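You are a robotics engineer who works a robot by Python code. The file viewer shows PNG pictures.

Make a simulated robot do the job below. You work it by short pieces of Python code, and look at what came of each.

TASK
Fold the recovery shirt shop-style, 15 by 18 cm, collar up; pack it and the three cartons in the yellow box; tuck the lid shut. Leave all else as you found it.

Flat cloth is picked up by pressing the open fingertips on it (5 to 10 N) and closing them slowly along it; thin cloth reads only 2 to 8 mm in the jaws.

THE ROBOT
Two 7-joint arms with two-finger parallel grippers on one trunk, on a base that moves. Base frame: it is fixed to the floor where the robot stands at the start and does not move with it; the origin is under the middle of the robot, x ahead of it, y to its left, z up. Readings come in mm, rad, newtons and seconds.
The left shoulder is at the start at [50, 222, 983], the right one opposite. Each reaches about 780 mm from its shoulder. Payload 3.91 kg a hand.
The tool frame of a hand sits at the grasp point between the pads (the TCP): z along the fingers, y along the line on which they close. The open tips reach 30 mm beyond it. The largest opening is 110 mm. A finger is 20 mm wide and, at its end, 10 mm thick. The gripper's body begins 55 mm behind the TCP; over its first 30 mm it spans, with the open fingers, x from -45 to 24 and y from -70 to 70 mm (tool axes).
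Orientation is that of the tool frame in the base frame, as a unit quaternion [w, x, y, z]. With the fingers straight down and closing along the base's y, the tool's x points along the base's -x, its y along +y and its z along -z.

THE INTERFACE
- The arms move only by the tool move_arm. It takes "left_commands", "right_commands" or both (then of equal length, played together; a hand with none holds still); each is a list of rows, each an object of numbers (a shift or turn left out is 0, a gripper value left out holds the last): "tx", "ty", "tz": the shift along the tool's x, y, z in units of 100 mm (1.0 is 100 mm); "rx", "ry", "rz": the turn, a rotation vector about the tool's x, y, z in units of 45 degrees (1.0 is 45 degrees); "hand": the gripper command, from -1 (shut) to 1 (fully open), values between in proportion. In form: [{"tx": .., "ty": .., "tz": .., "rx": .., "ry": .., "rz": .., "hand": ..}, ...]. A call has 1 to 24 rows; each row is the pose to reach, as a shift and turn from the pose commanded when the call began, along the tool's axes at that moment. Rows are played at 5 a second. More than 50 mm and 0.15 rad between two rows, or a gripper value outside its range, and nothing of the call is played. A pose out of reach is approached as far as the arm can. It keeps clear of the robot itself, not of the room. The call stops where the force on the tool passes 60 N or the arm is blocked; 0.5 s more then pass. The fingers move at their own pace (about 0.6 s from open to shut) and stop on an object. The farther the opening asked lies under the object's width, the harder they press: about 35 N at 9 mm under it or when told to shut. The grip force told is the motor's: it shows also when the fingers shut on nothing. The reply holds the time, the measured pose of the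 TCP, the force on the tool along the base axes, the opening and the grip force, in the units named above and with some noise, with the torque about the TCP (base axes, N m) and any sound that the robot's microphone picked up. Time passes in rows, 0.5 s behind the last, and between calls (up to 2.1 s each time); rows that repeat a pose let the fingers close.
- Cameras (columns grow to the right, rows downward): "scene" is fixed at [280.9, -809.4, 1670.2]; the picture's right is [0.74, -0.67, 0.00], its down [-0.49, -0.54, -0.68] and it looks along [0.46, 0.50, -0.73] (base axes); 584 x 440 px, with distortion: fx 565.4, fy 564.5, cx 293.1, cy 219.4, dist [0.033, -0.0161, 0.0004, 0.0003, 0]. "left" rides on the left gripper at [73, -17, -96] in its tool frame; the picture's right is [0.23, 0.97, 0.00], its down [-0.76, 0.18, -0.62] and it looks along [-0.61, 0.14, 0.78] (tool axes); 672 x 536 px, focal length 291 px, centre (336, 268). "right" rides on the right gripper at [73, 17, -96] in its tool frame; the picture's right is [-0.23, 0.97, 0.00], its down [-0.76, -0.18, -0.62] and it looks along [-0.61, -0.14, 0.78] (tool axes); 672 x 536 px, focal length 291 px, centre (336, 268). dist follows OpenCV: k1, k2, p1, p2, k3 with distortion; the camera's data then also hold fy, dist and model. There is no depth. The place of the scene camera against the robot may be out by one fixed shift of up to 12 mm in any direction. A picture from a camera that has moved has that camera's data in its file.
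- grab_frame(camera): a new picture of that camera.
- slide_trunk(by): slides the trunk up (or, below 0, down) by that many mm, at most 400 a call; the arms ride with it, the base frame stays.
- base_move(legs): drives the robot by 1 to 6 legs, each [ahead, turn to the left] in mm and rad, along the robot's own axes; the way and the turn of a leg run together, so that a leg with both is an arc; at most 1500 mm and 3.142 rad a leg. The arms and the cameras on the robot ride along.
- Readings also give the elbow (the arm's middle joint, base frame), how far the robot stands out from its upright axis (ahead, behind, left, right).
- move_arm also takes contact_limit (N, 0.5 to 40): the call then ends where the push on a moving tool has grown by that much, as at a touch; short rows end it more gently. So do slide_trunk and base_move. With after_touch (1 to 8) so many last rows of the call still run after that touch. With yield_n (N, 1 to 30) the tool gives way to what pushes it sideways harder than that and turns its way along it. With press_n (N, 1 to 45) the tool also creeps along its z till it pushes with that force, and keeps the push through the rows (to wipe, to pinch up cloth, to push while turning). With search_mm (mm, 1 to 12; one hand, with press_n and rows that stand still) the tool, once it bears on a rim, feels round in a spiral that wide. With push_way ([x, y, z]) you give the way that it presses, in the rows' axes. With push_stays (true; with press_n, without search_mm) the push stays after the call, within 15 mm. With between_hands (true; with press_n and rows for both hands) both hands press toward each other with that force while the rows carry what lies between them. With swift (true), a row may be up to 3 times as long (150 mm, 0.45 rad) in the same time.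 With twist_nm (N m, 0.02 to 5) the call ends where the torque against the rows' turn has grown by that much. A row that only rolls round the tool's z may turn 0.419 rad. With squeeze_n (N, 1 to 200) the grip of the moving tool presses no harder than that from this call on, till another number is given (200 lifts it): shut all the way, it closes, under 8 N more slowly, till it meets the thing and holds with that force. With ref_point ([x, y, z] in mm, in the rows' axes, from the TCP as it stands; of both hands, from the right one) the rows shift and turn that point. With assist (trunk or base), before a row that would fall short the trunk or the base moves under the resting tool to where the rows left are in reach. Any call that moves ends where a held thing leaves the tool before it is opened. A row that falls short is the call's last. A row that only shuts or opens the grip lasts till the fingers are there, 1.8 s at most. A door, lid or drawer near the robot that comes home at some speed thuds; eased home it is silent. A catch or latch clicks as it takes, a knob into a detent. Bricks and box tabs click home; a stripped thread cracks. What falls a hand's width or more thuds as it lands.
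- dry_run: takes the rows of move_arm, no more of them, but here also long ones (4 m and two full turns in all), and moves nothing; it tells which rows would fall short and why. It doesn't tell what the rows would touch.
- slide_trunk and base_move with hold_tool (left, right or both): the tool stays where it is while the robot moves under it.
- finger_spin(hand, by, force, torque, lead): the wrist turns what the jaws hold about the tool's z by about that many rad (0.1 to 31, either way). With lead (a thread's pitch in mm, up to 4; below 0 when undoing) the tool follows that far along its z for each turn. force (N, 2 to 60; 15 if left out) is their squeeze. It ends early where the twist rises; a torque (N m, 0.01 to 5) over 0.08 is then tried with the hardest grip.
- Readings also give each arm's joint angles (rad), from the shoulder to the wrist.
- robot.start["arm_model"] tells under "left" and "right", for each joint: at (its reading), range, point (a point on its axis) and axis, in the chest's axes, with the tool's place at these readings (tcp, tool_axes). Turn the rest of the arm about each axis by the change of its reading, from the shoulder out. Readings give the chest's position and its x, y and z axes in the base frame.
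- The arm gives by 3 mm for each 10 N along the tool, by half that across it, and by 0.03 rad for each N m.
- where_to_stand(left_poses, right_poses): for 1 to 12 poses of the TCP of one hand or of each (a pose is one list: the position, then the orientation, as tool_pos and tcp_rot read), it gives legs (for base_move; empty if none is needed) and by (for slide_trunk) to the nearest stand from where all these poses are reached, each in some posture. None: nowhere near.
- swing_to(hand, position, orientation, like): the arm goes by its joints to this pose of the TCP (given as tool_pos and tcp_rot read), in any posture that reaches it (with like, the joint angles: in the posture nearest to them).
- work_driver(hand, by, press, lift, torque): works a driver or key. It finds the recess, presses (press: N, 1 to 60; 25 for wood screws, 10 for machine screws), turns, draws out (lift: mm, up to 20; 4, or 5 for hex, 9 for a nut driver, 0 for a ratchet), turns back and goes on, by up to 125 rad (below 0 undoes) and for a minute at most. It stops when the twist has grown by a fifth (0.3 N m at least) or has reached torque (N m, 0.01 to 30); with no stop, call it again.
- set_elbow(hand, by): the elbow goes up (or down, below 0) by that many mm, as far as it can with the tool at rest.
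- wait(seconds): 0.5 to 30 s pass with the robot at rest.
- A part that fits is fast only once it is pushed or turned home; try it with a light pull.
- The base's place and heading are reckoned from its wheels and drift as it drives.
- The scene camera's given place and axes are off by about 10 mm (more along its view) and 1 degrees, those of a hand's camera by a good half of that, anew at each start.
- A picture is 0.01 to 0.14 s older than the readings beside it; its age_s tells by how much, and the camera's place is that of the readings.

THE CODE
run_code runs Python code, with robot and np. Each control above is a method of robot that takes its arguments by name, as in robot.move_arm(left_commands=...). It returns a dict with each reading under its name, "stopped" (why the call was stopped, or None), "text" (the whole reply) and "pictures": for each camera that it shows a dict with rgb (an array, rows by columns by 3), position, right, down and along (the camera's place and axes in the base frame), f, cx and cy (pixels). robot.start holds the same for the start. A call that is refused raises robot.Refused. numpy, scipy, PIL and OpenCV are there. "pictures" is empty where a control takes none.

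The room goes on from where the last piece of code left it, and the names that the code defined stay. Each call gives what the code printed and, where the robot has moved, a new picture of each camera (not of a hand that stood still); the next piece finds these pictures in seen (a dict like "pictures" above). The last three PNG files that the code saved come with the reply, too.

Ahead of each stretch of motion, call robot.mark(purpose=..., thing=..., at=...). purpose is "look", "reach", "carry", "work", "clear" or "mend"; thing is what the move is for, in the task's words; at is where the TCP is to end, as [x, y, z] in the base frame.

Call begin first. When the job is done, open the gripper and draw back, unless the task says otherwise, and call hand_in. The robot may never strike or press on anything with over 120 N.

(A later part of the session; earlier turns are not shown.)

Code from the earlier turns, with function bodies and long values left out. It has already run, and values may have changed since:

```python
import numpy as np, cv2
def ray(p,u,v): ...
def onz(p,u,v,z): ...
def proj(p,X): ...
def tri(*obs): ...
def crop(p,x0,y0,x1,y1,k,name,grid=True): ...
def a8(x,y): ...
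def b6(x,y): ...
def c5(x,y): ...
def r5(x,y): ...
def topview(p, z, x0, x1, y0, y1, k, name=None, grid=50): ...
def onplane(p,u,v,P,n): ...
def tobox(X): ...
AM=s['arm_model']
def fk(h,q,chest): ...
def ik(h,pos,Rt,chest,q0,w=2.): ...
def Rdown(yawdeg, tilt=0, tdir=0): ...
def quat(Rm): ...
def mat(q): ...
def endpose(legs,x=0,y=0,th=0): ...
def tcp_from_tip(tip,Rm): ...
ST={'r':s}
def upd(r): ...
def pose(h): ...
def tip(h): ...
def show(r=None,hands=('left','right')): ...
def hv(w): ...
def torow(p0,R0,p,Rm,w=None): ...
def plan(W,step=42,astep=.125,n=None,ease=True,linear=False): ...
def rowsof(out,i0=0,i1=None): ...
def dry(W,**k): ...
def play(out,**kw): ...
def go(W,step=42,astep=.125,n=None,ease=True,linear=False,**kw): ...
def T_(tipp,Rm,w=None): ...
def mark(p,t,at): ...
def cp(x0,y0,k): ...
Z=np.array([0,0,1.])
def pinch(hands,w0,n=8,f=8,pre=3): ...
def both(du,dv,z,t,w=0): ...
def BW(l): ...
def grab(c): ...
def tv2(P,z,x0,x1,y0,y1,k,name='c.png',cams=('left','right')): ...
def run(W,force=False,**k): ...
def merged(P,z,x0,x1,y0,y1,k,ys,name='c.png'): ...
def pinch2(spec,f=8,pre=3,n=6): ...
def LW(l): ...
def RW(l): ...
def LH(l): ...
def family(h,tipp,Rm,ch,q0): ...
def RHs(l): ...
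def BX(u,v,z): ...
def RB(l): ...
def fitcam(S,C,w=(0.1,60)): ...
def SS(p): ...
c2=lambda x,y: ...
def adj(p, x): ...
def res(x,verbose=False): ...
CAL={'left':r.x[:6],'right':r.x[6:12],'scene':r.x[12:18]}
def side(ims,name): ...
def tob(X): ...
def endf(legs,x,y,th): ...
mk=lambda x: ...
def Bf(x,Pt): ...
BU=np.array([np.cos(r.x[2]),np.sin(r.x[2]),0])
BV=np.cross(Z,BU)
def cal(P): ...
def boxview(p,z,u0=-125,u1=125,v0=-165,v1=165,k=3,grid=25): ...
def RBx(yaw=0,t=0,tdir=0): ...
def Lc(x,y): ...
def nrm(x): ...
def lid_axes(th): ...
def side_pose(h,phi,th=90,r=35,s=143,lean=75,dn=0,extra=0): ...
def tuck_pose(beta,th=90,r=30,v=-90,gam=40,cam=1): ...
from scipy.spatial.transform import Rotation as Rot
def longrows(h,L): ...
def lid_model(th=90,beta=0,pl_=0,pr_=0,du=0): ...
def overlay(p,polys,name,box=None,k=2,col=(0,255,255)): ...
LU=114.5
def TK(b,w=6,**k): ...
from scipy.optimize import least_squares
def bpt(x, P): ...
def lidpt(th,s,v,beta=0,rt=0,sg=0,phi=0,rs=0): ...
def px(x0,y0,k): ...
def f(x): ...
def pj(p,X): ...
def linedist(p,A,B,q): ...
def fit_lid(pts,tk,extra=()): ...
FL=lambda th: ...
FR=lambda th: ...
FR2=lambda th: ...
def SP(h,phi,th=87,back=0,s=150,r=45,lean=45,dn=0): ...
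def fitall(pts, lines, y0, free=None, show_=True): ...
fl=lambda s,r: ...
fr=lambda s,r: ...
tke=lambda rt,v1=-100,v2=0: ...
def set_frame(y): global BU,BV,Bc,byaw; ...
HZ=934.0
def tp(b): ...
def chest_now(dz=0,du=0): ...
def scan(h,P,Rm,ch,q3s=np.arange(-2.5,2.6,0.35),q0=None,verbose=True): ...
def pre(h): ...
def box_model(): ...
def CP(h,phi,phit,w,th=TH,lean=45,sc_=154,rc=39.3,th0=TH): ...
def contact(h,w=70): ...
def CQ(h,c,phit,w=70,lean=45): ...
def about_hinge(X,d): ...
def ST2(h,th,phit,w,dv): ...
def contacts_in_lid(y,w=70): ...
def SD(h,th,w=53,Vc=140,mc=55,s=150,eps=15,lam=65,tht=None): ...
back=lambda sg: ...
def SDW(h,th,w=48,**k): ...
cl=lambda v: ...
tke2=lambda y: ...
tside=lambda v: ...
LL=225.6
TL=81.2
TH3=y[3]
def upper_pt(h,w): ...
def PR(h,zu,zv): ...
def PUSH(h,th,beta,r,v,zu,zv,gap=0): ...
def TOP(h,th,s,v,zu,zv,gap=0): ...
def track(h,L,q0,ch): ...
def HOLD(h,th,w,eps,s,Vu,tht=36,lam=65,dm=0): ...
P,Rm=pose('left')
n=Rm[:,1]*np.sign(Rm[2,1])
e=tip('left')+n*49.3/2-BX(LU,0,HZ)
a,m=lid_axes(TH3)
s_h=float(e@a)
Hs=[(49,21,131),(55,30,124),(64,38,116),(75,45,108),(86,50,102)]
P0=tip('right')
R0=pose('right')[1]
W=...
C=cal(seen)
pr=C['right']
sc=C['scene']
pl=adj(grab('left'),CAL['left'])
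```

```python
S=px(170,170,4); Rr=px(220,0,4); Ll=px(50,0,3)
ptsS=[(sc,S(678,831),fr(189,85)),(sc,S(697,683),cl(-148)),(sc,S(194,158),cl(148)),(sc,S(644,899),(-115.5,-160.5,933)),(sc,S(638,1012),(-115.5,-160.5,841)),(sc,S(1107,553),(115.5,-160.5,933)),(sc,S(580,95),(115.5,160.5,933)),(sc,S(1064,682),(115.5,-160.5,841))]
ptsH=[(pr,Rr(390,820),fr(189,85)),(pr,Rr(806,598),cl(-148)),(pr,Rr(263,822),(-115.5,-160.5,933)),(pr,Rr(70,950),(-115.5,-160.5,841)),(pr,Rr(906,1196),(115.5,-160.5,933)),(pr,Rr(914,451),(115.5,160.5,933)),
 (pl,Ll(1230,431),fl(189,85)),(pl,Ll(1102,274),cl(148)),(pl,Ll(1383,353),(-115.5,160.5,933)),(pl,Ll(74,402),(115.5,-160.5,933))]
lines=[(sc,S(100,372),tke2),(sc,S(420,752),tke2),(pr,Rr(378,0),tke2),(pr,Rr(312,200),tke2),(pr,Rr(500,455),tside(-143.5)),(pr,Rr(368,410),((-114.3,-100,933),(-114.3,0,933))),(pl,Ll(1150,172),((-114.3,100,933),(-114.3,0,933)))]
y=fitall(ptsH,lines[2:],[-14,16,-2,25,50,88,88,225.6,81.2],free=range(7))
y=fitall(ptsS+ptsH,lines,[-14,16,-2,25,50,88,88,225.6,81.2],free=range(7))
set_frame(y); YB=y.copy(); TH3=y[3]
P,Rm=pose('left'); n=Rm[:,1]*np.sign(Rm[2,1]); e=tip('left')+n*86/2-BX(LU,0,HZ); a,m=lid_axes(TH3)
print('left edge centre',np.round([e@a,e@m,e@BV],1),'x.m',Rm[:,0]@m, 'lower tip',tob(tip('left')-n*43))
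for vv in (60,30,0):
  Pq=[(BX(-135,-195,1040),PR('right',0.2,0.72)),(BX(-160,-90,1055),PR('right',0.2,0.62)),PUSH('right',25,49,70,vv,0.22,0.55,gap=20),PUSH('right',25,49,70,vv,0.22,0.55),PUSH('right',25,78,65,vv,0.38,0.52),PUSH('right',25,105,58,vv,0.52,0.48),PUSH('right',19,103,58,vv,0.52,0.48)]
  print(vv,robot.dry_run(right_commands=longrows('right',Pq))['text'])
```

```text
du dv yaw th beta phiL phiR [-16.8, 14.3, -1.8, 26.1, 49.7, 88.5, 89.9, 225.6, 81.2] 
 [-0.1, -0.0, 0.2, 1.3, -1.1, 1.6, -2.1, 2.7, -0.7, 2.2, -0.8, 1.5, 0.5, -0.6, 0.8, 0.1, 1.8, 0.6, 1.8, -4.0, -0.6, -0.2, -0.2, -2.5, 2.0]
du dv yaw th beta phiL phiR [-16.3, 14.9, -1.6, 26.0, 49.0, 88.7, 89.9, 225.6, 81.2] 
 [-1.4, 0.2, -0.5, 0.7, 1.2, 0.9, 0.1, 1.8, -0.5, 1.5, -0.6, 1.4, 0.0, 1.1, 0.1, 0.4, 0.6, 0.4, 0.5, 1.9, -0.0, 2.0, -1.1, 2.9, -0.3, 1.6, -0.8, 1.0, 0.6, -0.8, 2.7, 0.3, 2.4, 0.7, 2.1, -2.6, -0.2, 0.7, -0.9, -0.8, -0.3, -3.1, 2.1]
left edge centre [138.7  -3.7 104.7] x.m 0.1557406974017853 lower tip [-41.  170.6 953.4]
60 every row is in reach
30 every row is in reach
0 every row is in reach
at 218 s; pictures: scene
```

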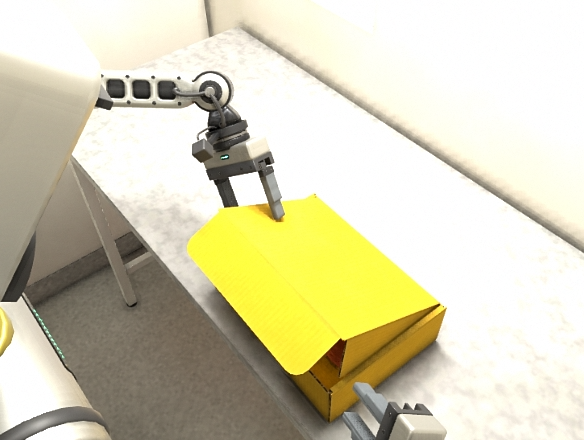

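```python
vv=60
mark('reach','tuck flap',PUSH('right',26,49,71,vv,0.22,0.55,gap=4)[0])
W={'right':[T_(BX(-135,-195,1043),PR('right',0.22,0.74),8),T_(BX(-160,-90,1052),PR('right',0.2,0.63),0),T_(BX(-162,30,1038),PR('right',0.22,0.56),0),T_(*PUSH('right',26,49,71,vv,0.22,0.55,gap=4),0)]}
run(W)
```

```text
rows 15 right hand would fall short: row 13, 14, 15 (row 13: joint 1, 2 at its end (1 is at the shoulder); short by 8.0 mm and 0.0 rad; another posture of the arm reaches the last pose; with assist the robot looks for a place from which the rows are in reach)
at 218 s; pictures: scene
```

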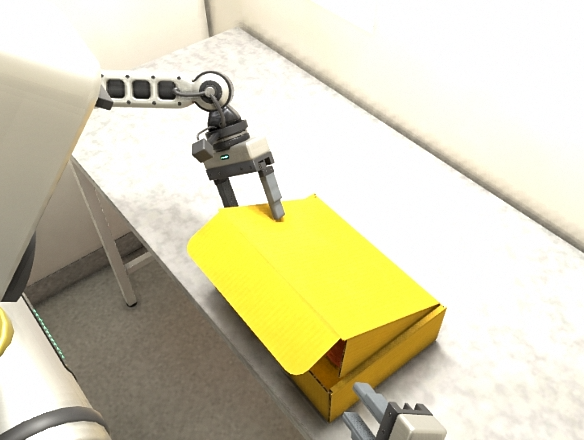

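```python
end=[T_(*PUSH('right',26,49,71,vv,0.22,0.55,gap=4),0)]
opts={
 'A':[T_(BX(-160,-190,1020),PR('right',0.1,0.8),8),T_(BX(-185,-100,1022),PR('right',0.05,0.72),0),T_(BX(-180,20,1026),PR('right',0.15,0.6),0)],
 'B':[T_(BX(-190,-185,995),PR('right',0.05,0.85),8),T_(BX(-200,-80,1000),PR('right',0.0,0.8),0),T_(BX(-185,30,1020),PR('right',0.12,0.65),0)],
 'C':[T_(BX(-125,-195,1045),PR('right',0.2,0.86),8),T_(BX(-150,-80,1050),PR('right',0.2,0.8),0),T_(BX(-162,30,1038),PR('right',0.22,0.62),0)],
 'D':[T_(BX(-170,-195,1030),PR('right',0.2,0.6),8),T_(BX(-175,-90,1035),PR('right',0.15,0.55),0),T_(BX(-168,30,1030),PR('right',0.2,0.55),0)],
 'E':[T_(BX(-185,-180,1005),PR('right',0.0,0.7),8),T_(BX(-190,-80,1015),PR('right',0.0,0.55),0),T_(BX(-175,30,1025),PR('right',0.15,0.55),0)]}
for k,o in opts.items():
    print(k,end=' '); dry({'right':o+end})
```

```text
A rows 14 right hand would fall short: row 13, 14 (row 13: joint 1, 2 at its end (1 is at the shoulder); short by 30.0 mm and 0.052 rad; another posture of the arm reaches the last pose; with assist the robot looks for a place from which the rows are in reach)
B rows 14 right hand would fall short: row 13, 14 (row 13: joint 1, 2 at its end (1 is at the shoulder); short by 28.0 mm and 0.087 rad; another posture of the arm reaches the last pose; with assist the robot looks for a place from which the rows are in reach)
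C rows 14 right hand would fall short: row 13, 14 (row 13: joint 1, 2 at its end (1 is at the shoulder); short by 27.0 mm and 0.052 rad; another posture of the arm reaches the last pose; with assist the robot looks for a place from which the rows are in reach)
D rows 15 right hand would fall short: row 13, 14, 15 (row 13: joint 1, 2 at its end (1 is at the shoulder); short by 6.0 mm and 0.0 rad; another posture of the arm reaches the last pose; with assist the robot looks for a place from which the rows are in reach)
E rows 14 right hand would fall short: row 12, 13, 14 (row 12: joint 1, 2 at its end (1 is at the shoulder); short by 6.0 mm and 0.0 rad; another posture of the arm reaches the last pose; with assist the robot looks for a place from which the rows are in reach)
at 218 s; pictures: scene
```

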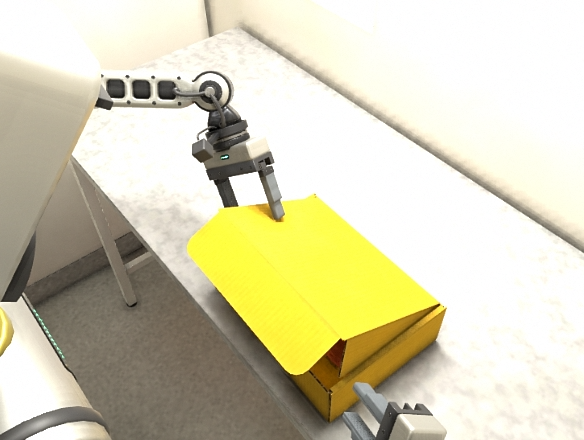

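```python
upd(robot.set_elbow(hand='right',by=-80)); show(hands=('right',))
W={'right':[T_(BX(-135,-195,1043),PR('right',0.22,0.74),8),T_(BX(-160,-90,1052),PR('right',0.2,0.63),0),T_(BX(-162,30,1038),PR('right',0.22,0.56),0),T_(*PUSH('right',26,49,71,vv,0.22,0.55,gap=4),0)]}
dry(W)
```

```text
t 219.6 stopped None base [206.3, -425.0, -0.075] chest z 1178.3
right tcp [541.5, -666.8, 1015.6] tip [ 550.9 -641.6 1002.4] z [ 0.31  0.84 -0.44] F [-1.0, -0.6, -0.2] open 30.5 grip 0.1 elbow [211.1, -928.4, 1088.2] q [-0.25, 1.253, 0.134, 2.15, -0.976, 0.92, -2.14]
rows 15 every row is in reach
at 220 s; pictures: scene
```

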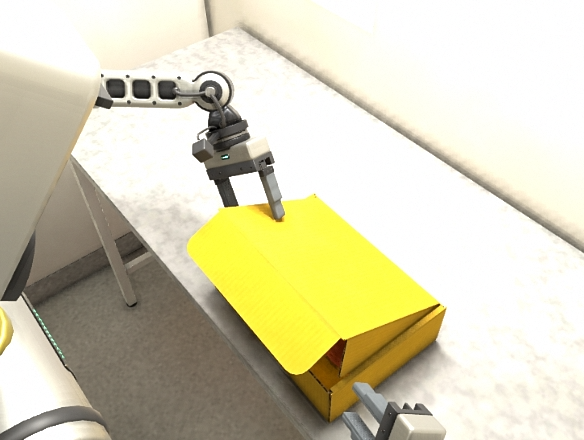

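```python
run(W)
mark('work','tuck flap: push it in over the front wall',PUSH('right',25.5,105,61,vv,0.52,0.48)[0])
W={'right':[T_(*PUSH('right',t,b,r_,vv,zu,zv),0) for t,b,r_,zu,zv in ((26,54,71,0.24,0.55),(26,67,69,0.31,0.54),(25.8,80,66,0.38,0.52),(25.6,93,63,0.45,0.5),(25.5,105,61,0.52,0.48))]}
run(W,step=9,astep=0.08)
```

```text
rows 15 every row is in reach
t 223.4 stopped None base [206.3, -425.0, -0.075] chest z 1177.5
left tcp [686.8, -294.6, 1000.1] tip [ 682.7 -311.7  975.8] z [-0.14 -0.57 -0.81] F [0.6, 0.1, 1.5] open 86.2 grip 0.4 elbow [489.9, -3.5, 1168.0] q [1.525, 0.883, -1.585, 1.569, -1.03, 1.232, -2.243]
right tcp [526.9, -428.7, 1063.1] tip [ 535.3 -412.6 1039.2] z [ 0.28  0.54 -0.8 ] F [-1.1, 0.7, 0.8] open 0.2 grip 3.3 elbow [465.4, -811.2, 1276.3] q [-1.157, 2.559, 1.33, 2.335, -1.752, 0.796, -1.14]
>> right hand out of reach, approached as far as the arm can: row 13 (row 13: joint 1, 2 at its end (1 is at the shoulder); short by 8.0 mm and 0.0 rad)
>> right joints allow a turn about the tool's z of: [4.014, -1.745]
rows 14 right hand would fall short: row 1, 2, 3, 4, 5, 6, 7, 8, 9, 10, 11, 12, 13, 14 (row 1: joint 1, 2 at its end (1 is at the shoulder); short by 7.0 mm and 0.0 rad; another posture of the arm reaches the last pose; with assist the robot looks for a place from which the rows are in reach)
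at 223 s; pictures: scene, right
```

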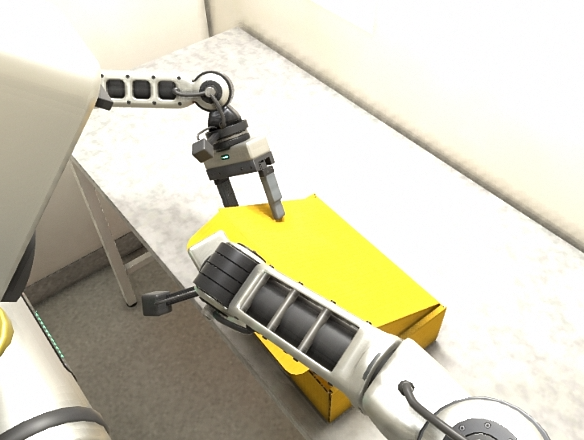

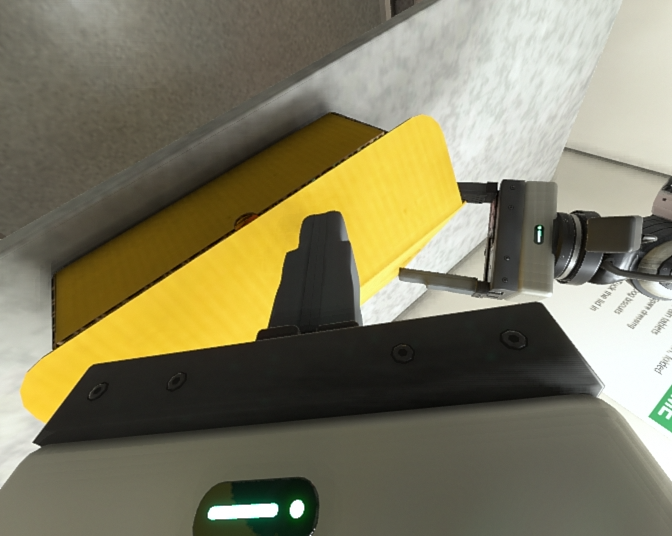

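```python
def PR2(zu,zv,roll):
    Rm=PR('right',zu,zv); return Rm@Rot.from_rotvec([0,0,np.radians(roll)]).as_matrix()
def PUSH2(th,beta,r,v,zu,zv,roll,gap=0):
    a,m=lid_axes(th); b=np.radians(beta); d=a*np.cos(b)+m*np.sin(b); nin=-a*np.sin(b)+m*np.cos(b)
    c=BX(LU,v,HZ)+a*LL+d*r-nin*(1.5+gap); Rm=PR2(zu,zv,roll)
    return c-Rm[:,0]*8*np.tanh(6*Rm[:,0]@nin)-Rm[:,1]*7*np.tanh(6*Rm[:,1]@nin),Rm
gx,gy,gz=np.meshgrid(np.linspace(-45,24,5),np.linspace(-70,70,9),(-85,-100,-115),indexing='ij')
BODY=np.stack([gx.ravel(),gy.ravel(),gz.ravel()],1)
FING=np.array([[x_,y_*s_,z_] for x_ in (-10,10) for s_ in (-1,1) for y_,z_ in ((15,-28),(20,-55),(24,-80))])
def clear(P,Rm,th,beta,pts=BODY):
    X=P+pts@Rm.T-BX(0,0,0); U=np.stack([X@BU,X[:,2]],1)
    t=np.radians(th); H=np.array([LU,HZ]); K=H+LL*np.array([-np.cos(t),np.sin(t)]); g=t-np.radians(beta); T=K+TL*np.array([-np.cos(g),np.sin(g)])
    best=1e9
    from matplotlib.path import Path
    for A,B in ((H,K),(K,T),(np.array([-115.5,933]),np.array([-115.5,841]))):
        s=np.clip((U-A)@(B-A)/((B-A)@(B-A)),0,1); best=min(best,np.linalg.norm(U-A-s[:,None]*(B-A),axis=1).min())
    return best
def inside_poly(U,poly):
    c=np.zeros(len(U),bool)
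    for A,B in zip(poly,poly[1:]+poly[:1]):
        m_=((A[1]>U[:,1])!=(B[1]>U[:,1]))
        with np.errstate(all='ignore'): c^=m_&(U[:,0]<(B[0]-A[0])*(U[:,1]-A[1])/(B[1]-A[1])+A[0])
    return c
def clear(P,Rm,th,beta,pts=BODY):
    X=P+pts@Rm.T-BX(0,0,0); U=np.stack([X@BU,X[:,2]],1)
    t=np.radians(th); H=np.array([LU,HZ]); K=H+LL*np.array([-np.cos(t),np.sin(t)]); g=t-np.radians(beta); T=K+TL*np.array([-np.cos(g),np.sin(g)])
    poly=[H,K,T,np.array([-115.5,933]),np.array([-115.5,841]),np.array([115,841])]
    d=np.full(len(U),1e9)
    for A,B in zip(poly[:4],poly[1:5]):
        s=np.clip((U-A)@(B-A)/((B-A)@(B-A)+1e-9),0,1); d=np.minimum(d,np.linalg.norm(U-A-s[:,None]*(B-A),axis=1))
    return np.where(inside_poly(U,poly),-d,d).min()
def ikm(h,P,Rm,ch,q0,mg=0.06):
    rg=np.array(AM[h]['range']); tcp=P-30*Rm[:,2]; lo=rg[:,0]+mg; hi=rg[:,1]-mg
    def g(q):
        p,Rt,_=fk(h,q,ch); return np.concatenate([p-tcp,200*Rot.from_matrix(Rt@Rm.T).as_rotvec(),0.3*(q-q0)])
    r=least_squares(g,np.clip(q0,lo+1e-3,hi-1e-3),bounds=(lo,hi),max_nfev=25); return r.x,np.linalg.norm(r.fun[:6])
q0=np.array(ST['r']['right_joint angles']); print(tob(tip('right')))
import time; t0=time.time()
for dz in (0,-100):
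  ch=chest_now(dz=dz)
  for th,be,r_ in ((26,49,71),(19,103,58)):
    res=[]
    for zu in (0.1,0.25,0.4,0.55):
      for zv in (0.6,0.7,0.8):
        if zu*zu+zv*zv>0.93: continue
        best=max((clear(*PUSH2(th,be,r_,45,zu,zv,ro),th,be),ro) for ro in (-60,-40,-20,0,20,40,60))
        if best[0]<4: continue
        P,Rm=PUSH2(th,be,r_,45,zu,zv,best[1]); q,e=ikm('right',P,Rm,ch,q0)
        res.append((zu,zv,best[1],round(best[0]),round(e)))
    print(dz,th,be,res)
print(time.time()-t0)
```

```text
[-159.6   20.8 1039.2]
0 26 49 [(0.1, 0.6, 60, 43, 40), (0.1, 0.7, 60, 32, 28), (0.1, 0.8, 60, 19, 19), (0.25, 0.6, 60, 44, 42), (0.25, 0.7, 60, 33, 30), (0.25, 0.8, 60, 21, 22), (0.4, 0.6, 60, 45, 47), (0.4, 0.7, 60, 34, 37), (0.4, 0.8, 60, 21, 38), (0.55, 0.6, 60, 44, 61), (0.55, 0.7, 60, 33, 57)]
0 19 103 [(0.25, 0.6, 40, 5, 65), (0.4, 0.6, 20, 11, 69), (0.4, 0.7, 20, 6, 66), (0.55, 0.6, 20, 23, 82), (0.55, 0.7, 20, 18, 87)]
-100 26 49 [(0.1, 0.6, 60, 43, 23), (0.1, 0.7, 60, 32, 6), (0.1, 0.8, 60, 19, 0), (0.25, 0.6, 60, 44, 24), (0.25, 0.7, 60, 33, 7), (0.25, 0.8, 60, 21, 0), (0.4, 0.6, 60, 45, 26), (0.4, 0.7, 60, 34, 10), (0.4, 0.8, 60, 21, 8), (0.55, 0.6, 60, 44, 33), (0.55, 0.7, 60, 33, 29)]
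-100 19 103 [(0.25, 0.6, 40, 5, 29), (0.4, 0.6, 20, 11, 30), (0.4, 0.7, 20, 6, 20), (0.55, 0.6, 20, 23, 39), (0.55, 0.7, 20, 18, 33)]
2.6772871017456055
at 223 s; pictures: none, as the robot has not moved
```

```python
for dz in (-120,-170,-220):
  ch=chest_now(dz=dz)
  for v_ in (30,45):
    out=[]
    for th,be,r_,zu,zv,ro in ((26,49,71,0.2,0.7,30),(25.8,80,66,0.33,0.7,25),(25.5,105,61,0.45,0.7,20),(18,103,58,0.45,0.7,20)):
        P,Rm=PUSH2(th,be,r_,v_,zu,zv,ro); q,e=ikm('right',P,Rm,ch,q0,0.03)
        out.append((round(e),round(clear(P,Rm,th,be)),np.round(q,1).tolist()))
    print(dz,v_,out)
  q,e=ikm('left',tip('left'),pose('left')[1],ch,np.array(ST['r']['left_joint angles']),0.05); print('  left',round(e),np.round(q,2),tob(fk('left',q,ch)[2][3]))
```

```text
-120 30 [(0, 14, [-1.0, 2.5, 1.5, 2.3, -1.4, 0.7, -0.8]), (0, 19, [-1.1, 2.5, 1.4, 2.3, -1.9, 0.7, -0.6]), (0, 15, [-1.1, 2.5, 1.3, 2.4, -2.3, 0.7, -0.3]), (0, 10, [-1.1, 2.5, 1.2, 2.4, -2.5, 0.7, -0.2])]
-120 45 [(0, 14, [-1.1, 2.5, 1.5, 2.2, -1.5, 0.8, -0.7]), (1, 19, [-1.1, 2.5, 1.4, 2.3, -1.9, 0.7, -0.5]), (4, 15, [-1.1, 2.5, 1.3, 2.4, -2.3, 0.7, -0.3]), (10, 10, [-1.1, 2.5, 1.2, 2.4, -2.5, 0.6, -0.2])]
  left 0 [ 1.71  0.85 -1.46  1.51 -0.95  1.47 -2.1 ] [-244.9  417.3 1088.6]
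-170 30 [(0, 14, [-0.9, 2.5, 1.5, 2.2, -1.2, 0.8, -0.9]), (0, 19, [-1.0, 2.5, 1.5, 2.3, -1.6, 0.7, -0.7]), (0, 15, [-1.1, 2.5, 1.5, 2.3, -2.0, 0.8, -0.5]), (0, 10, [-1.1, 2.5, 1.4, 2.4, -2.2, 0.7, -0.4])]
-170 45 [(0, 14, [-1.0, 2.5, 1.6, 2.2, -1.3, 0.8, -0.8]), (0, 19, [-1.0, 2.5, 1.5, 2.2, -1.7, 0.8, -0.6]), (0, 15, [-1.1, 2.5, 1.5, 2.3, -2.0, 0.8, -0.5]), (0, 10, [-1.1, 2.5, 1.4, 2.4, -2.2, 0.8, -0.4])]
  left 0 [ 1.78  0.81 -1.4   1.44 -0.92  1.57 -2.06] [-239.3  408.6 1056.6]
-220 30 [(0, 14, [-0.8, 2.5, 1.5, 2.1, -1.0, 0.8, -1.0]), (0, 19, [-0.9, 2.5, 1.5, 2.2, -1.4, 0.8, -0.8]), (0, 15, [-1.0, 2.5, 1.5, 2.3, -1.7, 0.8, -0.6]), (0, 10, [-1.0, 2.5, 1.5, 2.3, -1.9, 0.8, -0.6])]
-220 45 [(4, 14, [-0.9, 2.5, 1.6, 2.1, -1.1, 0.8, -0.9]), (0, 19, [-0.9, 2.5, 1.6, 2.2, -1.4, 0.8, -0.8]), (0, 15, [-1.0, 2.5, 1.5, 2.2, -1.8, 0.8, -0.6]), (0, 10, [-1.1, 2.5, 1.5, 2.3, -1.9, 0.8, -0.5])]
  left 0 [ 1.87  0.75 -1.37  1.34 -0.88  1.67 -2.03] [-233.6  396.  1029.4]
at 223 s; pictures: none, as the robot has not moved
```

```python
mark('reach','tuck flap',PUSH2(26,49,71,38,0.2,0.7,30)[0])
upd(robot.slide_trunk(by=-170,hold_tool='both')); show()
print(tob(tip('left')),tob(tip('right')))
vv=38
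PS=((26,49,71,0.2,0.69,26,3),(26,56,71,0.23,0.7,26,0),(26,68,69,0.29,0.7,25,0),(25.8,80,66,0.34,0.7,24,0),(25.6,93,63,0.4,0.7,22,0),(25.5,105,61,0.45,0.7,20,0))
W={'right':[T_(*PUSH2(t,b,r_,vv,zu,zv,ro,g),0) for t,b,r_,zu,zv,ro,g in PS]}
dry(W,step=11,astep=0.11)
```

```text
t 226.4 stopped None base [206.3, -425.0, -0.075] chest z 1008.1
left tcp [686.9, -294.2, 1001.9] tip [ 682.7 -311.3  977.6] z [-0.14 -0.57 -0.81] F [-0.3, 0.7, -0.1] open 86.1 grip 0.0 elbow [497.7, -19.4, 1064.8] q [1.827, 0.815, -1.47, 1.443, -0.885, 1.548, -2.075]
right tcp [526.7, -429.2, 1064.9] tip [ 535.2 -413.1 1041.1] z [ 0.28  0.54 -0.79] F [-0.1, -0.4, -0.9] open 0.2 grip 4.0 elbow [428.4, -809.2, 1168.1] q [-0.909, 2.55, 1.658, 2.065, -1.124, 1.087, -1.442]
[-24.3 137.8 977.6] [-159.6   20.3 1041.1]
rows 13 every row is in reach
at 226 s; pictures: scene
```

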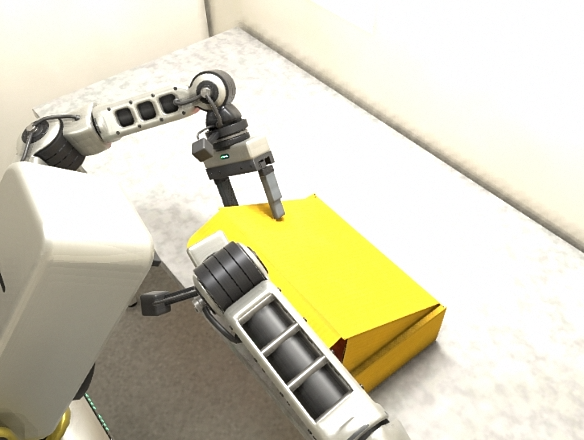

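```python
RL=pose('left')[1].copy(); nL=RL[:,1]*np.sign(RL[2,1])
def HL(th,s=138.7,V=104.7,dm=0):
    a,m=lid_axes(th); c=BX(LU,0,HZ)+a*s-m*(1.7+9*abs(RL[:,0]@m)+dm)+BV*V
    return T_(c-nL*43,RL,86)
PS=((26,49,71,0.2,0.69,26,3),(25.7,56,71,0.23,0.7,26,0),(25.3,68,69,0.29,0.7,25,0),(24.9,80,66,0.34,0.7,24,0),(24.5,93,63,0.4,0.7,22,0),(24.2,105,61,0.45,0.7,20,0))
W={'right':[T_(*PUSH2(t,b,r_,vv,zu,zv,ro,g),0) for t,b,r_,zu,zv,ro,g in PS],'left':[HL(p[0],dm=-0.6) for p in PS]}
mark('work','tuck flap: push it in over the front wall',PUSH2(24.2,105,61,vv,0.45,0.7,20)[0])
run(W,step=10,astep=0.11)
print(ST['r']['left_moment'],ST['r']['right_moment'])
```

```text
rows 14 every row is in reach
t 229.5 stopped None base [206.3, -425.0, -0.075] chest z 1007.0
left tcp [684.9, -293.2, 992.2] tip [ 680.7 -310.2  967.9] z [-0.14 -0.57 -0.81] F [1.0, -0.2, -0.6] open 86.0 grip 0.0 elbow [497.5, -15.3, 1059.1] q [1.815, 0.827, -1.471, 1.466, -0.89, 1.534, -2.073]
right tcp [571.9, -418.0, 978.0] tip [ 587.6 -398.6  961.3] z [ 0.52  0.65 -0.56] F [-0.2, -0.1, 1.8] open 0.2 grip 4.2 elbow [431.4, -818.4, 1155.7] q [-0.923, 2.531, 1.257, 2.328, -2.063, 0.62, -0.358]
>> left joints allow a turn about the tool's z of: [1.047, -5.585]
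>> right joints allow a turn about the tool's z of: [3.491, -2.618]
[-0.04, -0.01, 0.03] [0.0, -0.02, 0.02]
at 230 s; pictures: scene, right, left
```

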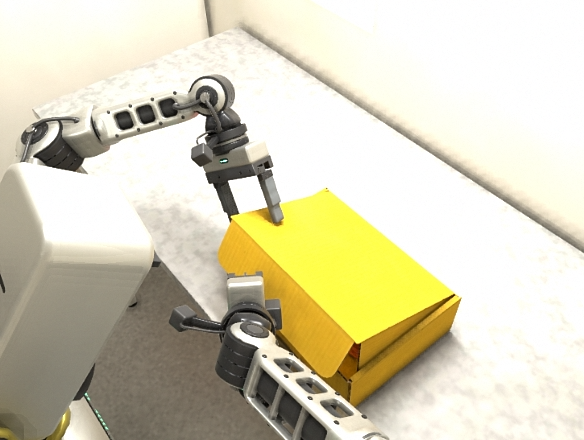

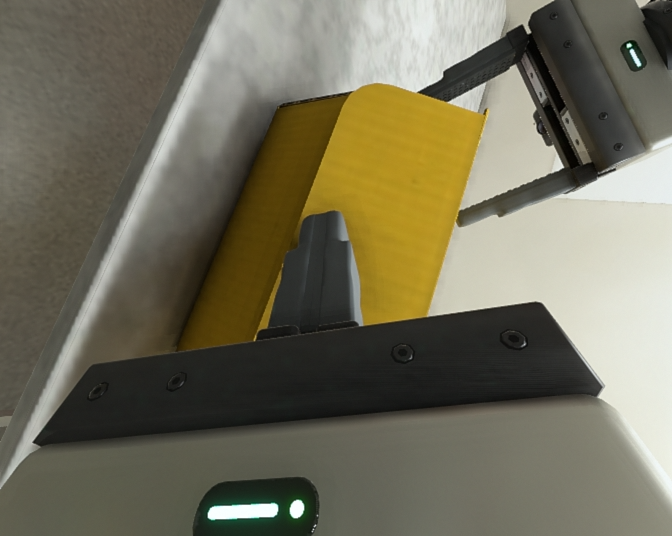

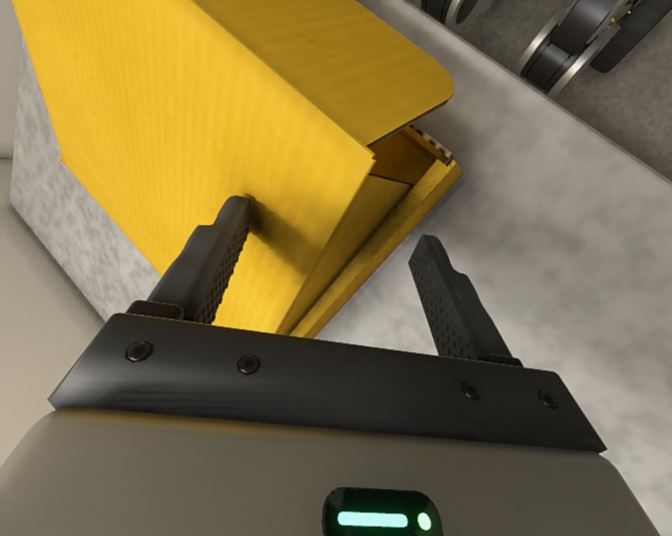

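```python
C=cal(seen); pr=C['right']; sc=C['scene']; pl=C['left']
crop(sc,190,170,490,430,4,'s.png')
crop(pr,160,60,510,370,4,'r.png')
crop(pl,40,0,490,350,3,'l.png')
```

```text
at 230 s; pictures: s.png, r.png, l.png
```

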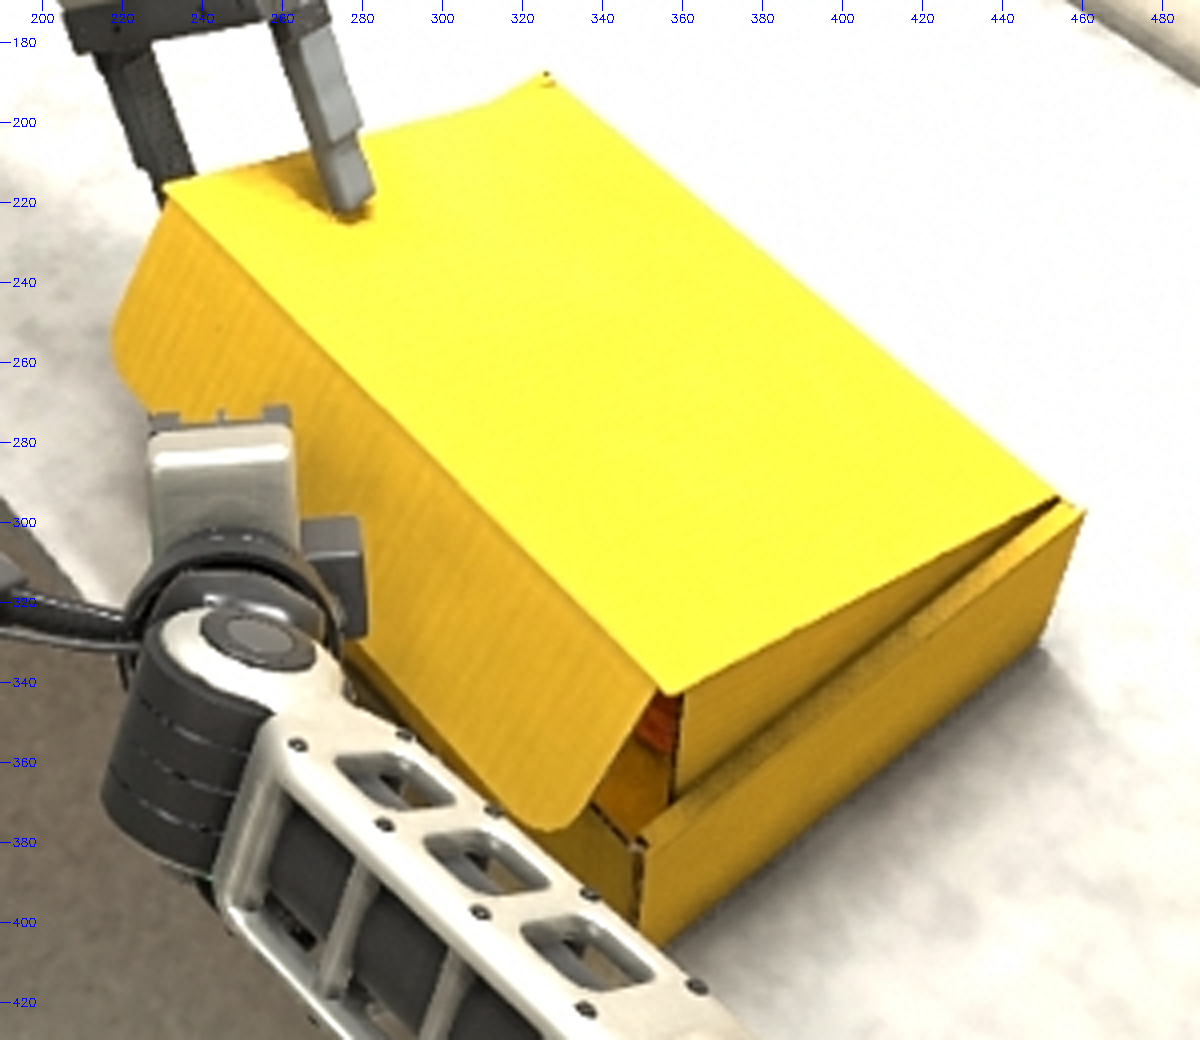

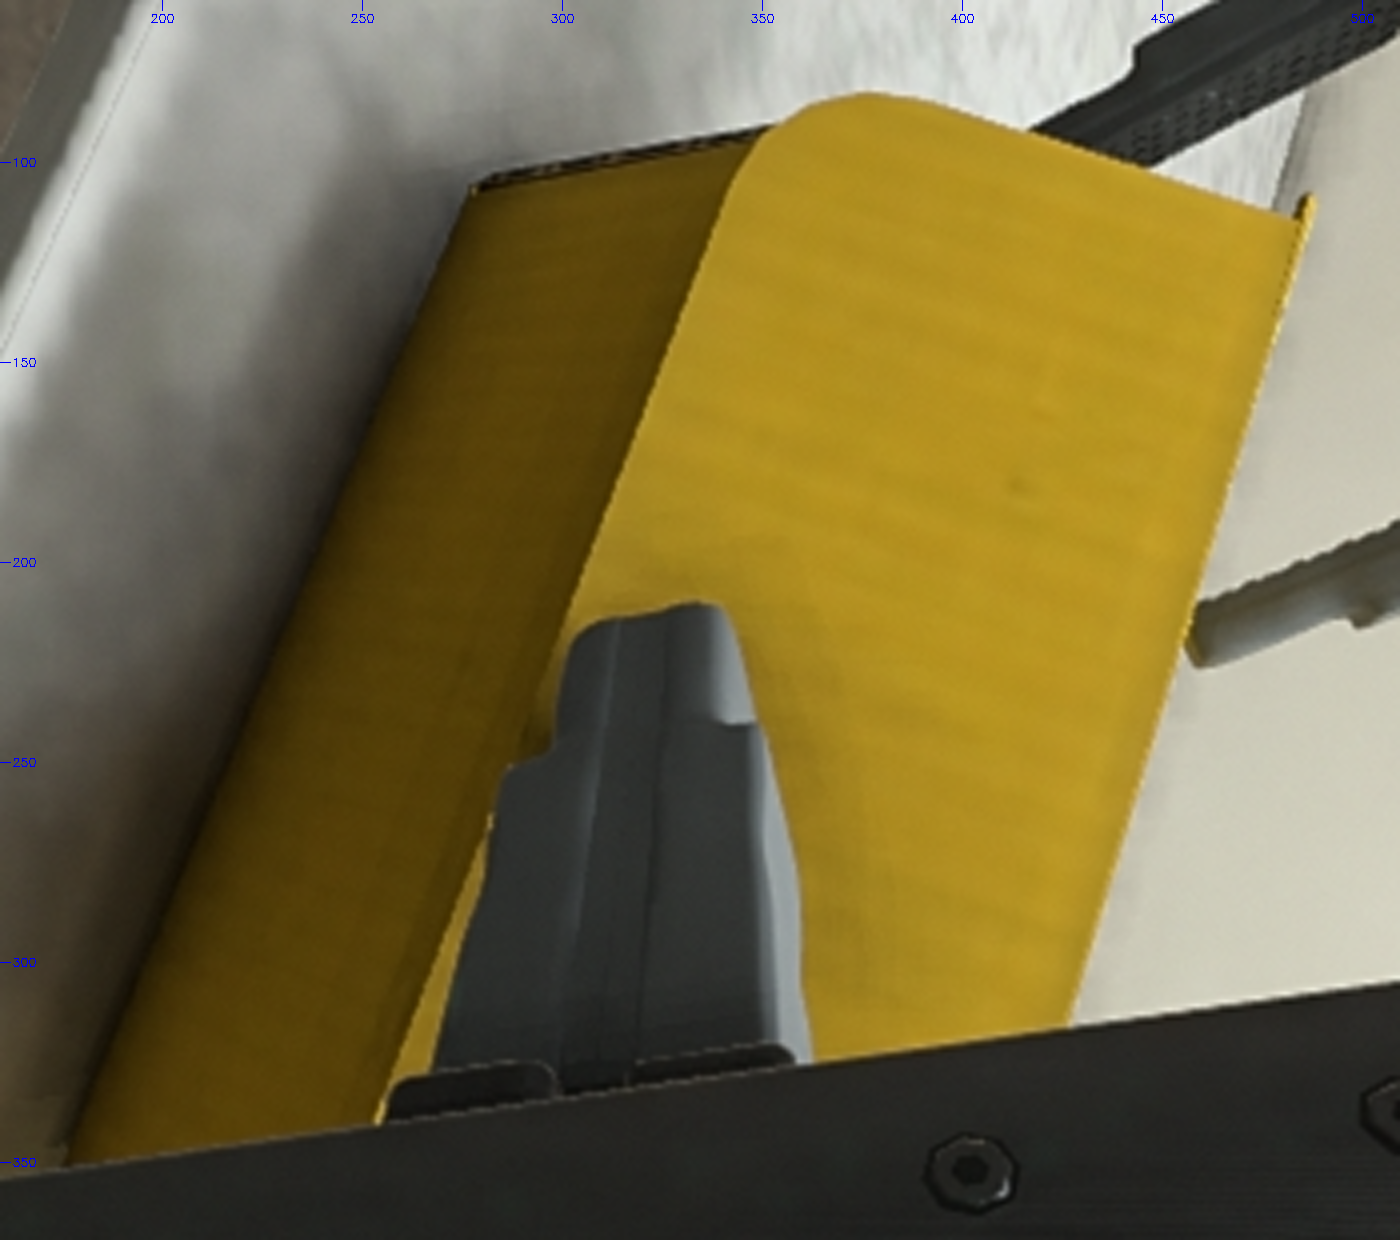

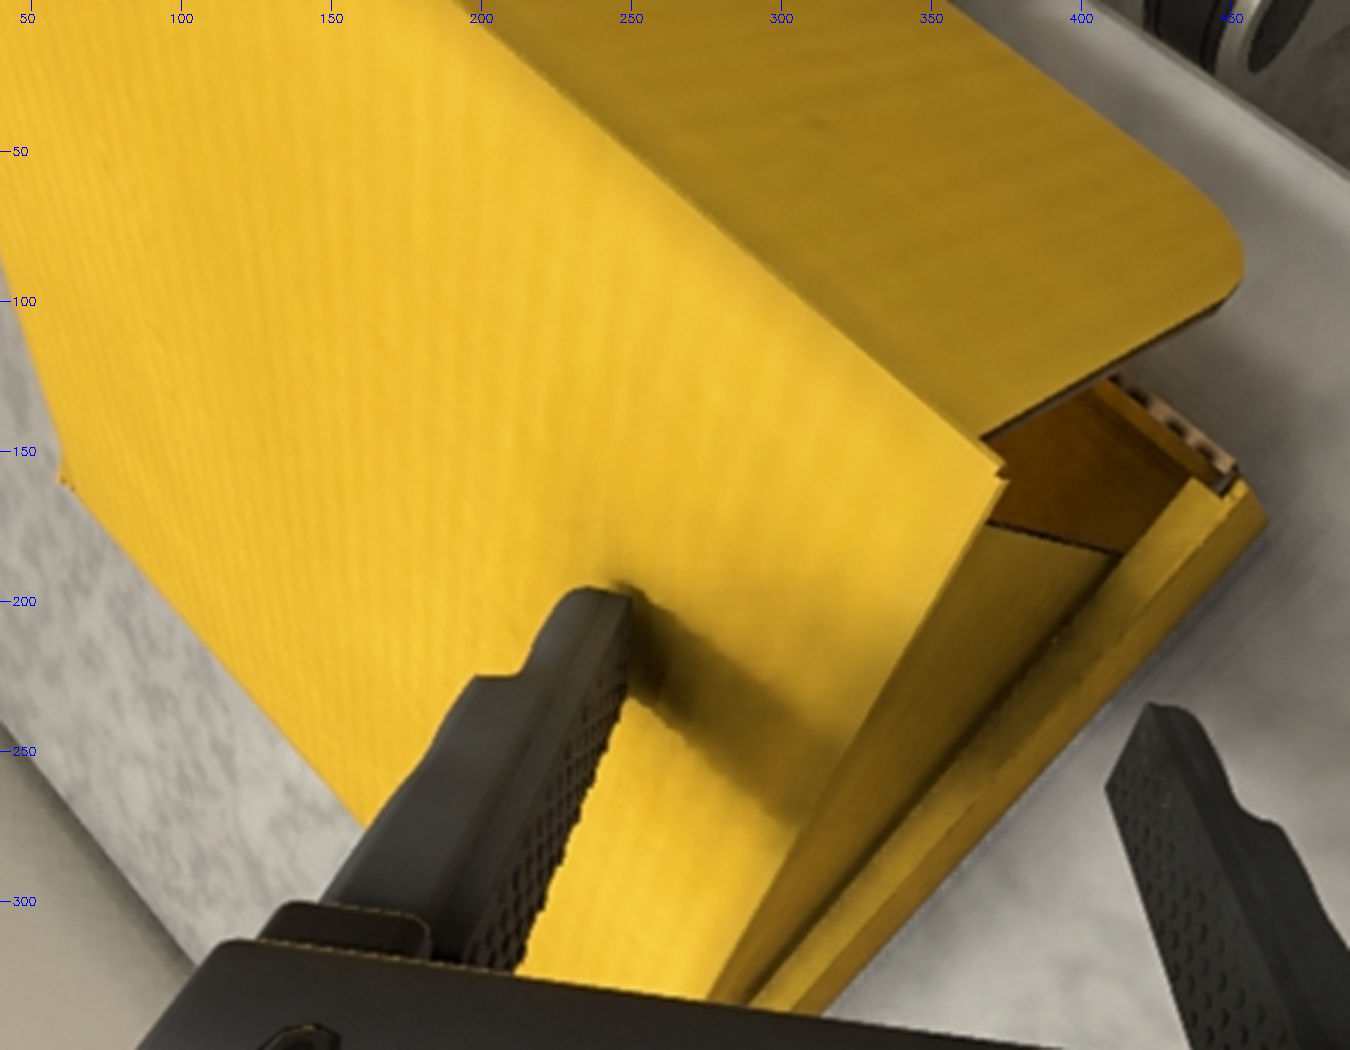

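```python
S=px(190,170,4); Rr=px(160,60,4); Ll=px(40,0,3)
ptsS=[(sc,S(668,695),cl(-148)),(sc,S(161,187),cl(148)),(sc,S(644,852),(-115.5,-160.5,933)),(sc,S(1087,511),(115.5,-160.5,933)),(sc,S(547,72),(115.5,160.5,933)),(sc,S(1041,642),(115.5,-160.5,841))]
ptsH=[(pr,Rr(1309,198),cl(148)),(pr,Rr(472,188),(-115.5,160.5,841)),
 (pl,Ll(1001,471),cl(148)),(pl,Ll(1243,479),(-115.5,160.5,933)),(pl,Ll(1270,520),(-115.5,160.5,841)),(pl,Ll(61,486),(115.5,-160.5,933))]
lines=[(sc,S(130,392),tke2),(sc,S(490,795),tke2),(pr,Rr(715,218),tke2),(pr,Rr(376,1120),tke2),(pl,Ll(950,0),tke2),(pl,Ll(1180,178),tke2),(pl,Ll(1100,377),tside(143.5)),(pr,Rr(1100,152),tside(143.5)),(pl,Ll(455,0),lambda y:(lidpt(y[3],y[7],0),lidpt(y[3],y[7],100)))]
y=fitall(ptsS+ptsH,lines,[14,16,-2,20,70,88,88,225.6,81.2],free=range(5))
set_frame(y); YB=y.copy(); TH3=y[3]; BE=y[4]
a,m=lid_axes(TH3); b=np.radians(BE); d=a*np.cos(b)+m*np.sin(b); nin=-a*np.sin(b)+m*np.cos(b); K=BX(LU,0,HZ)+a*LL
e=tip('right')-K; print('right tip r,n,v',np.round([e@d,e@nin,e@BV],1),'tuck tip',tob(K+d*TL),'K',tob(K))
e=tip('left')+nL*43-BX(LU,0,HZ); print('left edge centre',np.round([e@a,e@m,e@BV],1),'chest',tob(ST['r']['chest position']))
```

```text
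du dv yaw th beta phiL phiR [13.7, 10.6, -0.4, 19.3, 76.1, 88.0, 88.0, 225.6, 81.2] 
 [1.7, 0.8, 1.9, 1.3, 1.1, 2.7, -0.4, 1.4, -0.2, 0.9, 0.1, 0.2, -0.3, 0.4, 0.8, -2.6, 1.4, 0.4, 3.5, 1.2, 1.3, -0.2, 0.4, -2.4, -0.1, -1.1, -0.2, -0.4, -0.8, 1.7, 0.9, 2.1, -1.0]
right tip r,n,v [61.5 -7.6 46.8] tuck tip [-142.9   -0.   940.7] K [ -98.4   -0.  1008.6]
left edge centre [162.6  -2.5 109.8] chest [-519.3  -11.2 1007. ]
at 230 s; pictures: none, as the robot has not moved
```

```python
CAMP=lambda h:np.array([[73+dx,(-17 if h=='left' else 17)+dy,-126+dz] for dx in (-22,0,22) for dy in (-22,0,22) for dz in (-22,0,22)])
def STOP(zu,zv,roll,v=45,depth=18,gap=0):
    Rm=PR('left',zu,zv)@Rot.from_rotvec([0,0,np.radians(roll)]).as_matrix(); z=Rm[:,2]
    nn=np.cross(BV,z); nn=nrm(nn*np.sign(nn@BU))
    half=10*abs(Rm[:,0]@nn)+10*abs(Rm[:,1]@nn)-2*min(1,abs(roll)/25)
    A=BX(116,v,935)+nn*(half+gap)
    return A+z*((A[2]-(935-depth))/-z[2]),Rm
ch=chest_now(); q0=np.array(ST['r']['left_joint angles'])
for zu in (0.1,0.2,0.3,0.4):
  for zv in (0.2,0.45):
    out=[]
    for ro in (-30,-15,0,15,30):
        P,Rm=STOP(zu,zv,ro); c1=clear(P,Rm,25,90); c2=clear(P,Rm,25,90,CAMP('left'))
        P2,_=STOP(zu,zv,ro,gap=10); q,e=ikm('left',P2+Z*30,Rm,ch,q0,0.08)
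        out.append((ro,round(c1),round(c2),round(e),round(q[3],2)))
    print(zu,zv,out)
print(np.round([RL[:,i]@np.stack([BU,BV,Z],1) for i in range(3)],2))
```

```text
0.1 0.2 [(-30, 25, 43, 26, np.float64(0.14)), (-15, 30, 34, 26, np.float64(0.14)), (0, 37, 29, 25, np.float64(0.14)), (15, 46, 27, 30, np.float64(0.37)), (30, 43, 24, 50, np.float64(0.69))]
0.1 0.45 [(-30, 8, 46, 18, np.float64(0.14)), (-15, 10, 32, 17, np.float64(0.14)), (0, 15, 20, 17, np.float64(0.14)), (15, 23, 12, 23, np.float64(0.44)), (30, 34, 9, 45, np.float64(0.75))]
0.2 0.2 [(-30, 17, 31, 12, np.float64(0.14)), (-15, 23, 22, 12, np.float64(0.14)), (0, 31, 16, 11, np.float64(0.14)), (15, 42, 14, 16, np.float64(0.39)), (30, 34, 11, 36, np.float64(0.72))]
0.2 0.45 [(-30, 0, 35, 4, np.float64(0.14)), (-15, 3, 20, 3, np.float64(0.14)), (0, 9, 8, 3, np.float64(0.14)), (15, 18, 0, 9, np.float64(0.47)), (30, 30, -2, 32, np.float64(0.8))]
0.3 0.2 [(-30, 7, 19, 0, np.float64(0.32)), (-15, 15, 9, 0, np.float64(0.33)), (0, 24, 3, 0, np.float64(0.36)), (15, 36, 1, 1, np.float64(0.41)), (30, 26, -3, 23, np.float64(0.76))]
0.3 0.45 [(-30, -9, 23, 0, np.float64(0.58)), (-15, -5, 8, 0, np.float64(0.58)), (0, 2, -4, 0, np.float64(0.59)), (15, 12, -12, 0, np.float64(0.62)), (30, 25, -15, 19, np.float64(0.84))]
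0.4 0.2 [(-30, -2, 7, 0, np.float64(0.68)), (-15, 6, -4, 0, np.float64(0.69)), (0, 17, -11, 0, np.float64(0.7)), (15, 29, -13, 0, np.float64(0.7)), (30, 17, -18, 9, np.float64(0.81))]
0.4 0.45 [(-30, -19, 12, 0, np.float64(0.82)), (-15, -14, -4, 0, np.float64(0.81)), (0, -6, -17, 0, np.float64(0.82)), (15, 4, -26, 0, np.float64(0.85)), (30, 19, -27, 5, np.float64(0.89))]
[[-0.93 -0.25  0.28]
 [-0.36  0.78 -0.52]
 [-0.09 -0.58 -0.81]]
at 230 s; pictures: none, as the robot has not moved
```

```python
eL=tip('left')+nL*43-BX(LU,0,HZ); a,m=lid_axes(TH3); sL=float(eL@a); VL=float(eL@BV)
vv=42
mark('mend','tuck flap: take it nearer its crease',PUSH2(23.5,51,37,vv,0.25,0.68,24,2)[0])
PS=((19.8,64,62,0.4,0.7,21,3),(21.5,52,56,0.33,0.69,23,5),(23,50,44,0.27,0.68,24,5),(23.5,51,37,0.25,0.68,24,2))
W={'right':[T_(*PUSH2(t,b,r_,vv,zu,zv,ro,g),0) for t,b,r_,zu,zv,ro,g in PS],'left':[HL(p[0],sL,VL,dm=-0.5) for p in PS]}
print([round(clear(*PUSH2(t,b,r_,vv,zu,zv,ro,g),t,b)) for t,b,r_,zu,zv,ro,g in PS])
run(W,step=14,astep=0.11)
```

```text
[19, 20, 21, 18]
rows 7 every row is in reach
t 231.4 stopped None base [206.3, -425.0, -0.075] chest z 1007.0
left tcp [688.7, -293.9, 1003.4] tip [ 684.7 -311.   979.1] z [-0.13 -0.57 -0.81] F [0.1, -0.2, 0.2] open 86.0 grip 0.1 elbow [495.1, -17.1, 1067.3] q [1.831, 0.806, -1.463, 1.428, -0.885, 1.562, -2.075]
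right tcp [584.5, -416.5, 1034.2] tip [ 593.8 -396.8 1013.5] z [ 0.31  0.66 -0.69] F [0.7, 0.1, -0.7] open 0.2 grip 4.0 elbow [428.9, -812.8, 1165.8] q [-0.881, 2.546, 1.382, 2.019, -1.136, 0.73, -1.169]
>> left joints allow a turn about the tool's z of: [1.047, -5.585]
>> right joints allow a turn about the tool's z of: [4.189, -1.92]
at 231 s; pictures: scene, right, left
```

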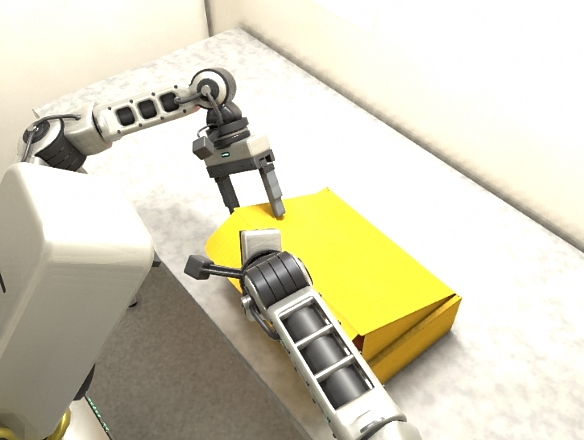

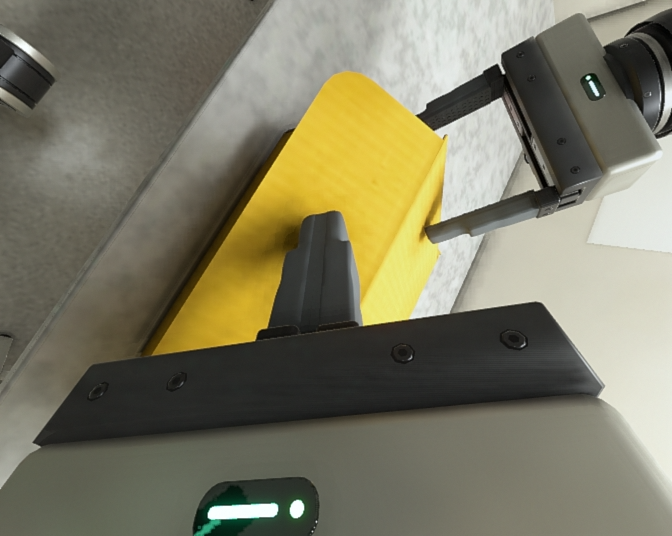

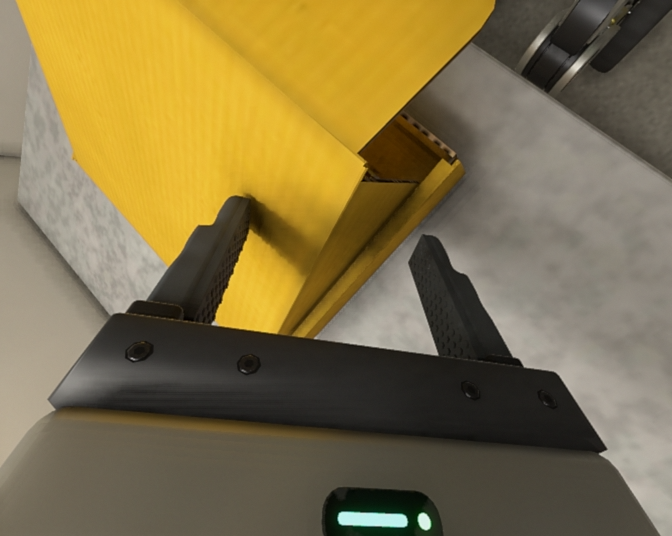

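```python
C=cal(seen); pr=C['right']; sc=C['scene']; pl=C['left']
def lid_model(th=90,beta=0,pl_=0,pr_=0,du=0):
    a,m=lid_axes(th); H=BX(LU+du,0,HZ); b=np.radians(beta); d=a*np.cos(b)+m*np.sin(b)
    polys=[[H+BV*148,H+BV*148+a*LL,H-BV*148+a*LL,H-BV*148,H+BV*148]]
    T0=H+a*LL; cr=[(143.5-25+25*np.cos(t),TL-25+25*np.sin(t)) for t in np.linspace(0,np.pi/2,6)]
    polys.append([T0+BV*143.5]+[T0+BV*x+d*y for x,y in cr]+[T0-BV*x+d*y for x,y in cr[::-1]]+[T0-BV*143.5])
    return polys
M=lid_model(23.3,52)+box_model()
overlay(pl,M,'l.png',(40,0,520,350),3,col=(0,0,255)); overlay(pr,M,'r.png',(120,50,500,370),3,col=(0,0,255)); overlay(sc,M,'s.png',(190,170,490,430),3,col=(0,0,255))
```

```text
at 231 s; pictures: l.png, r.png, s.png
```

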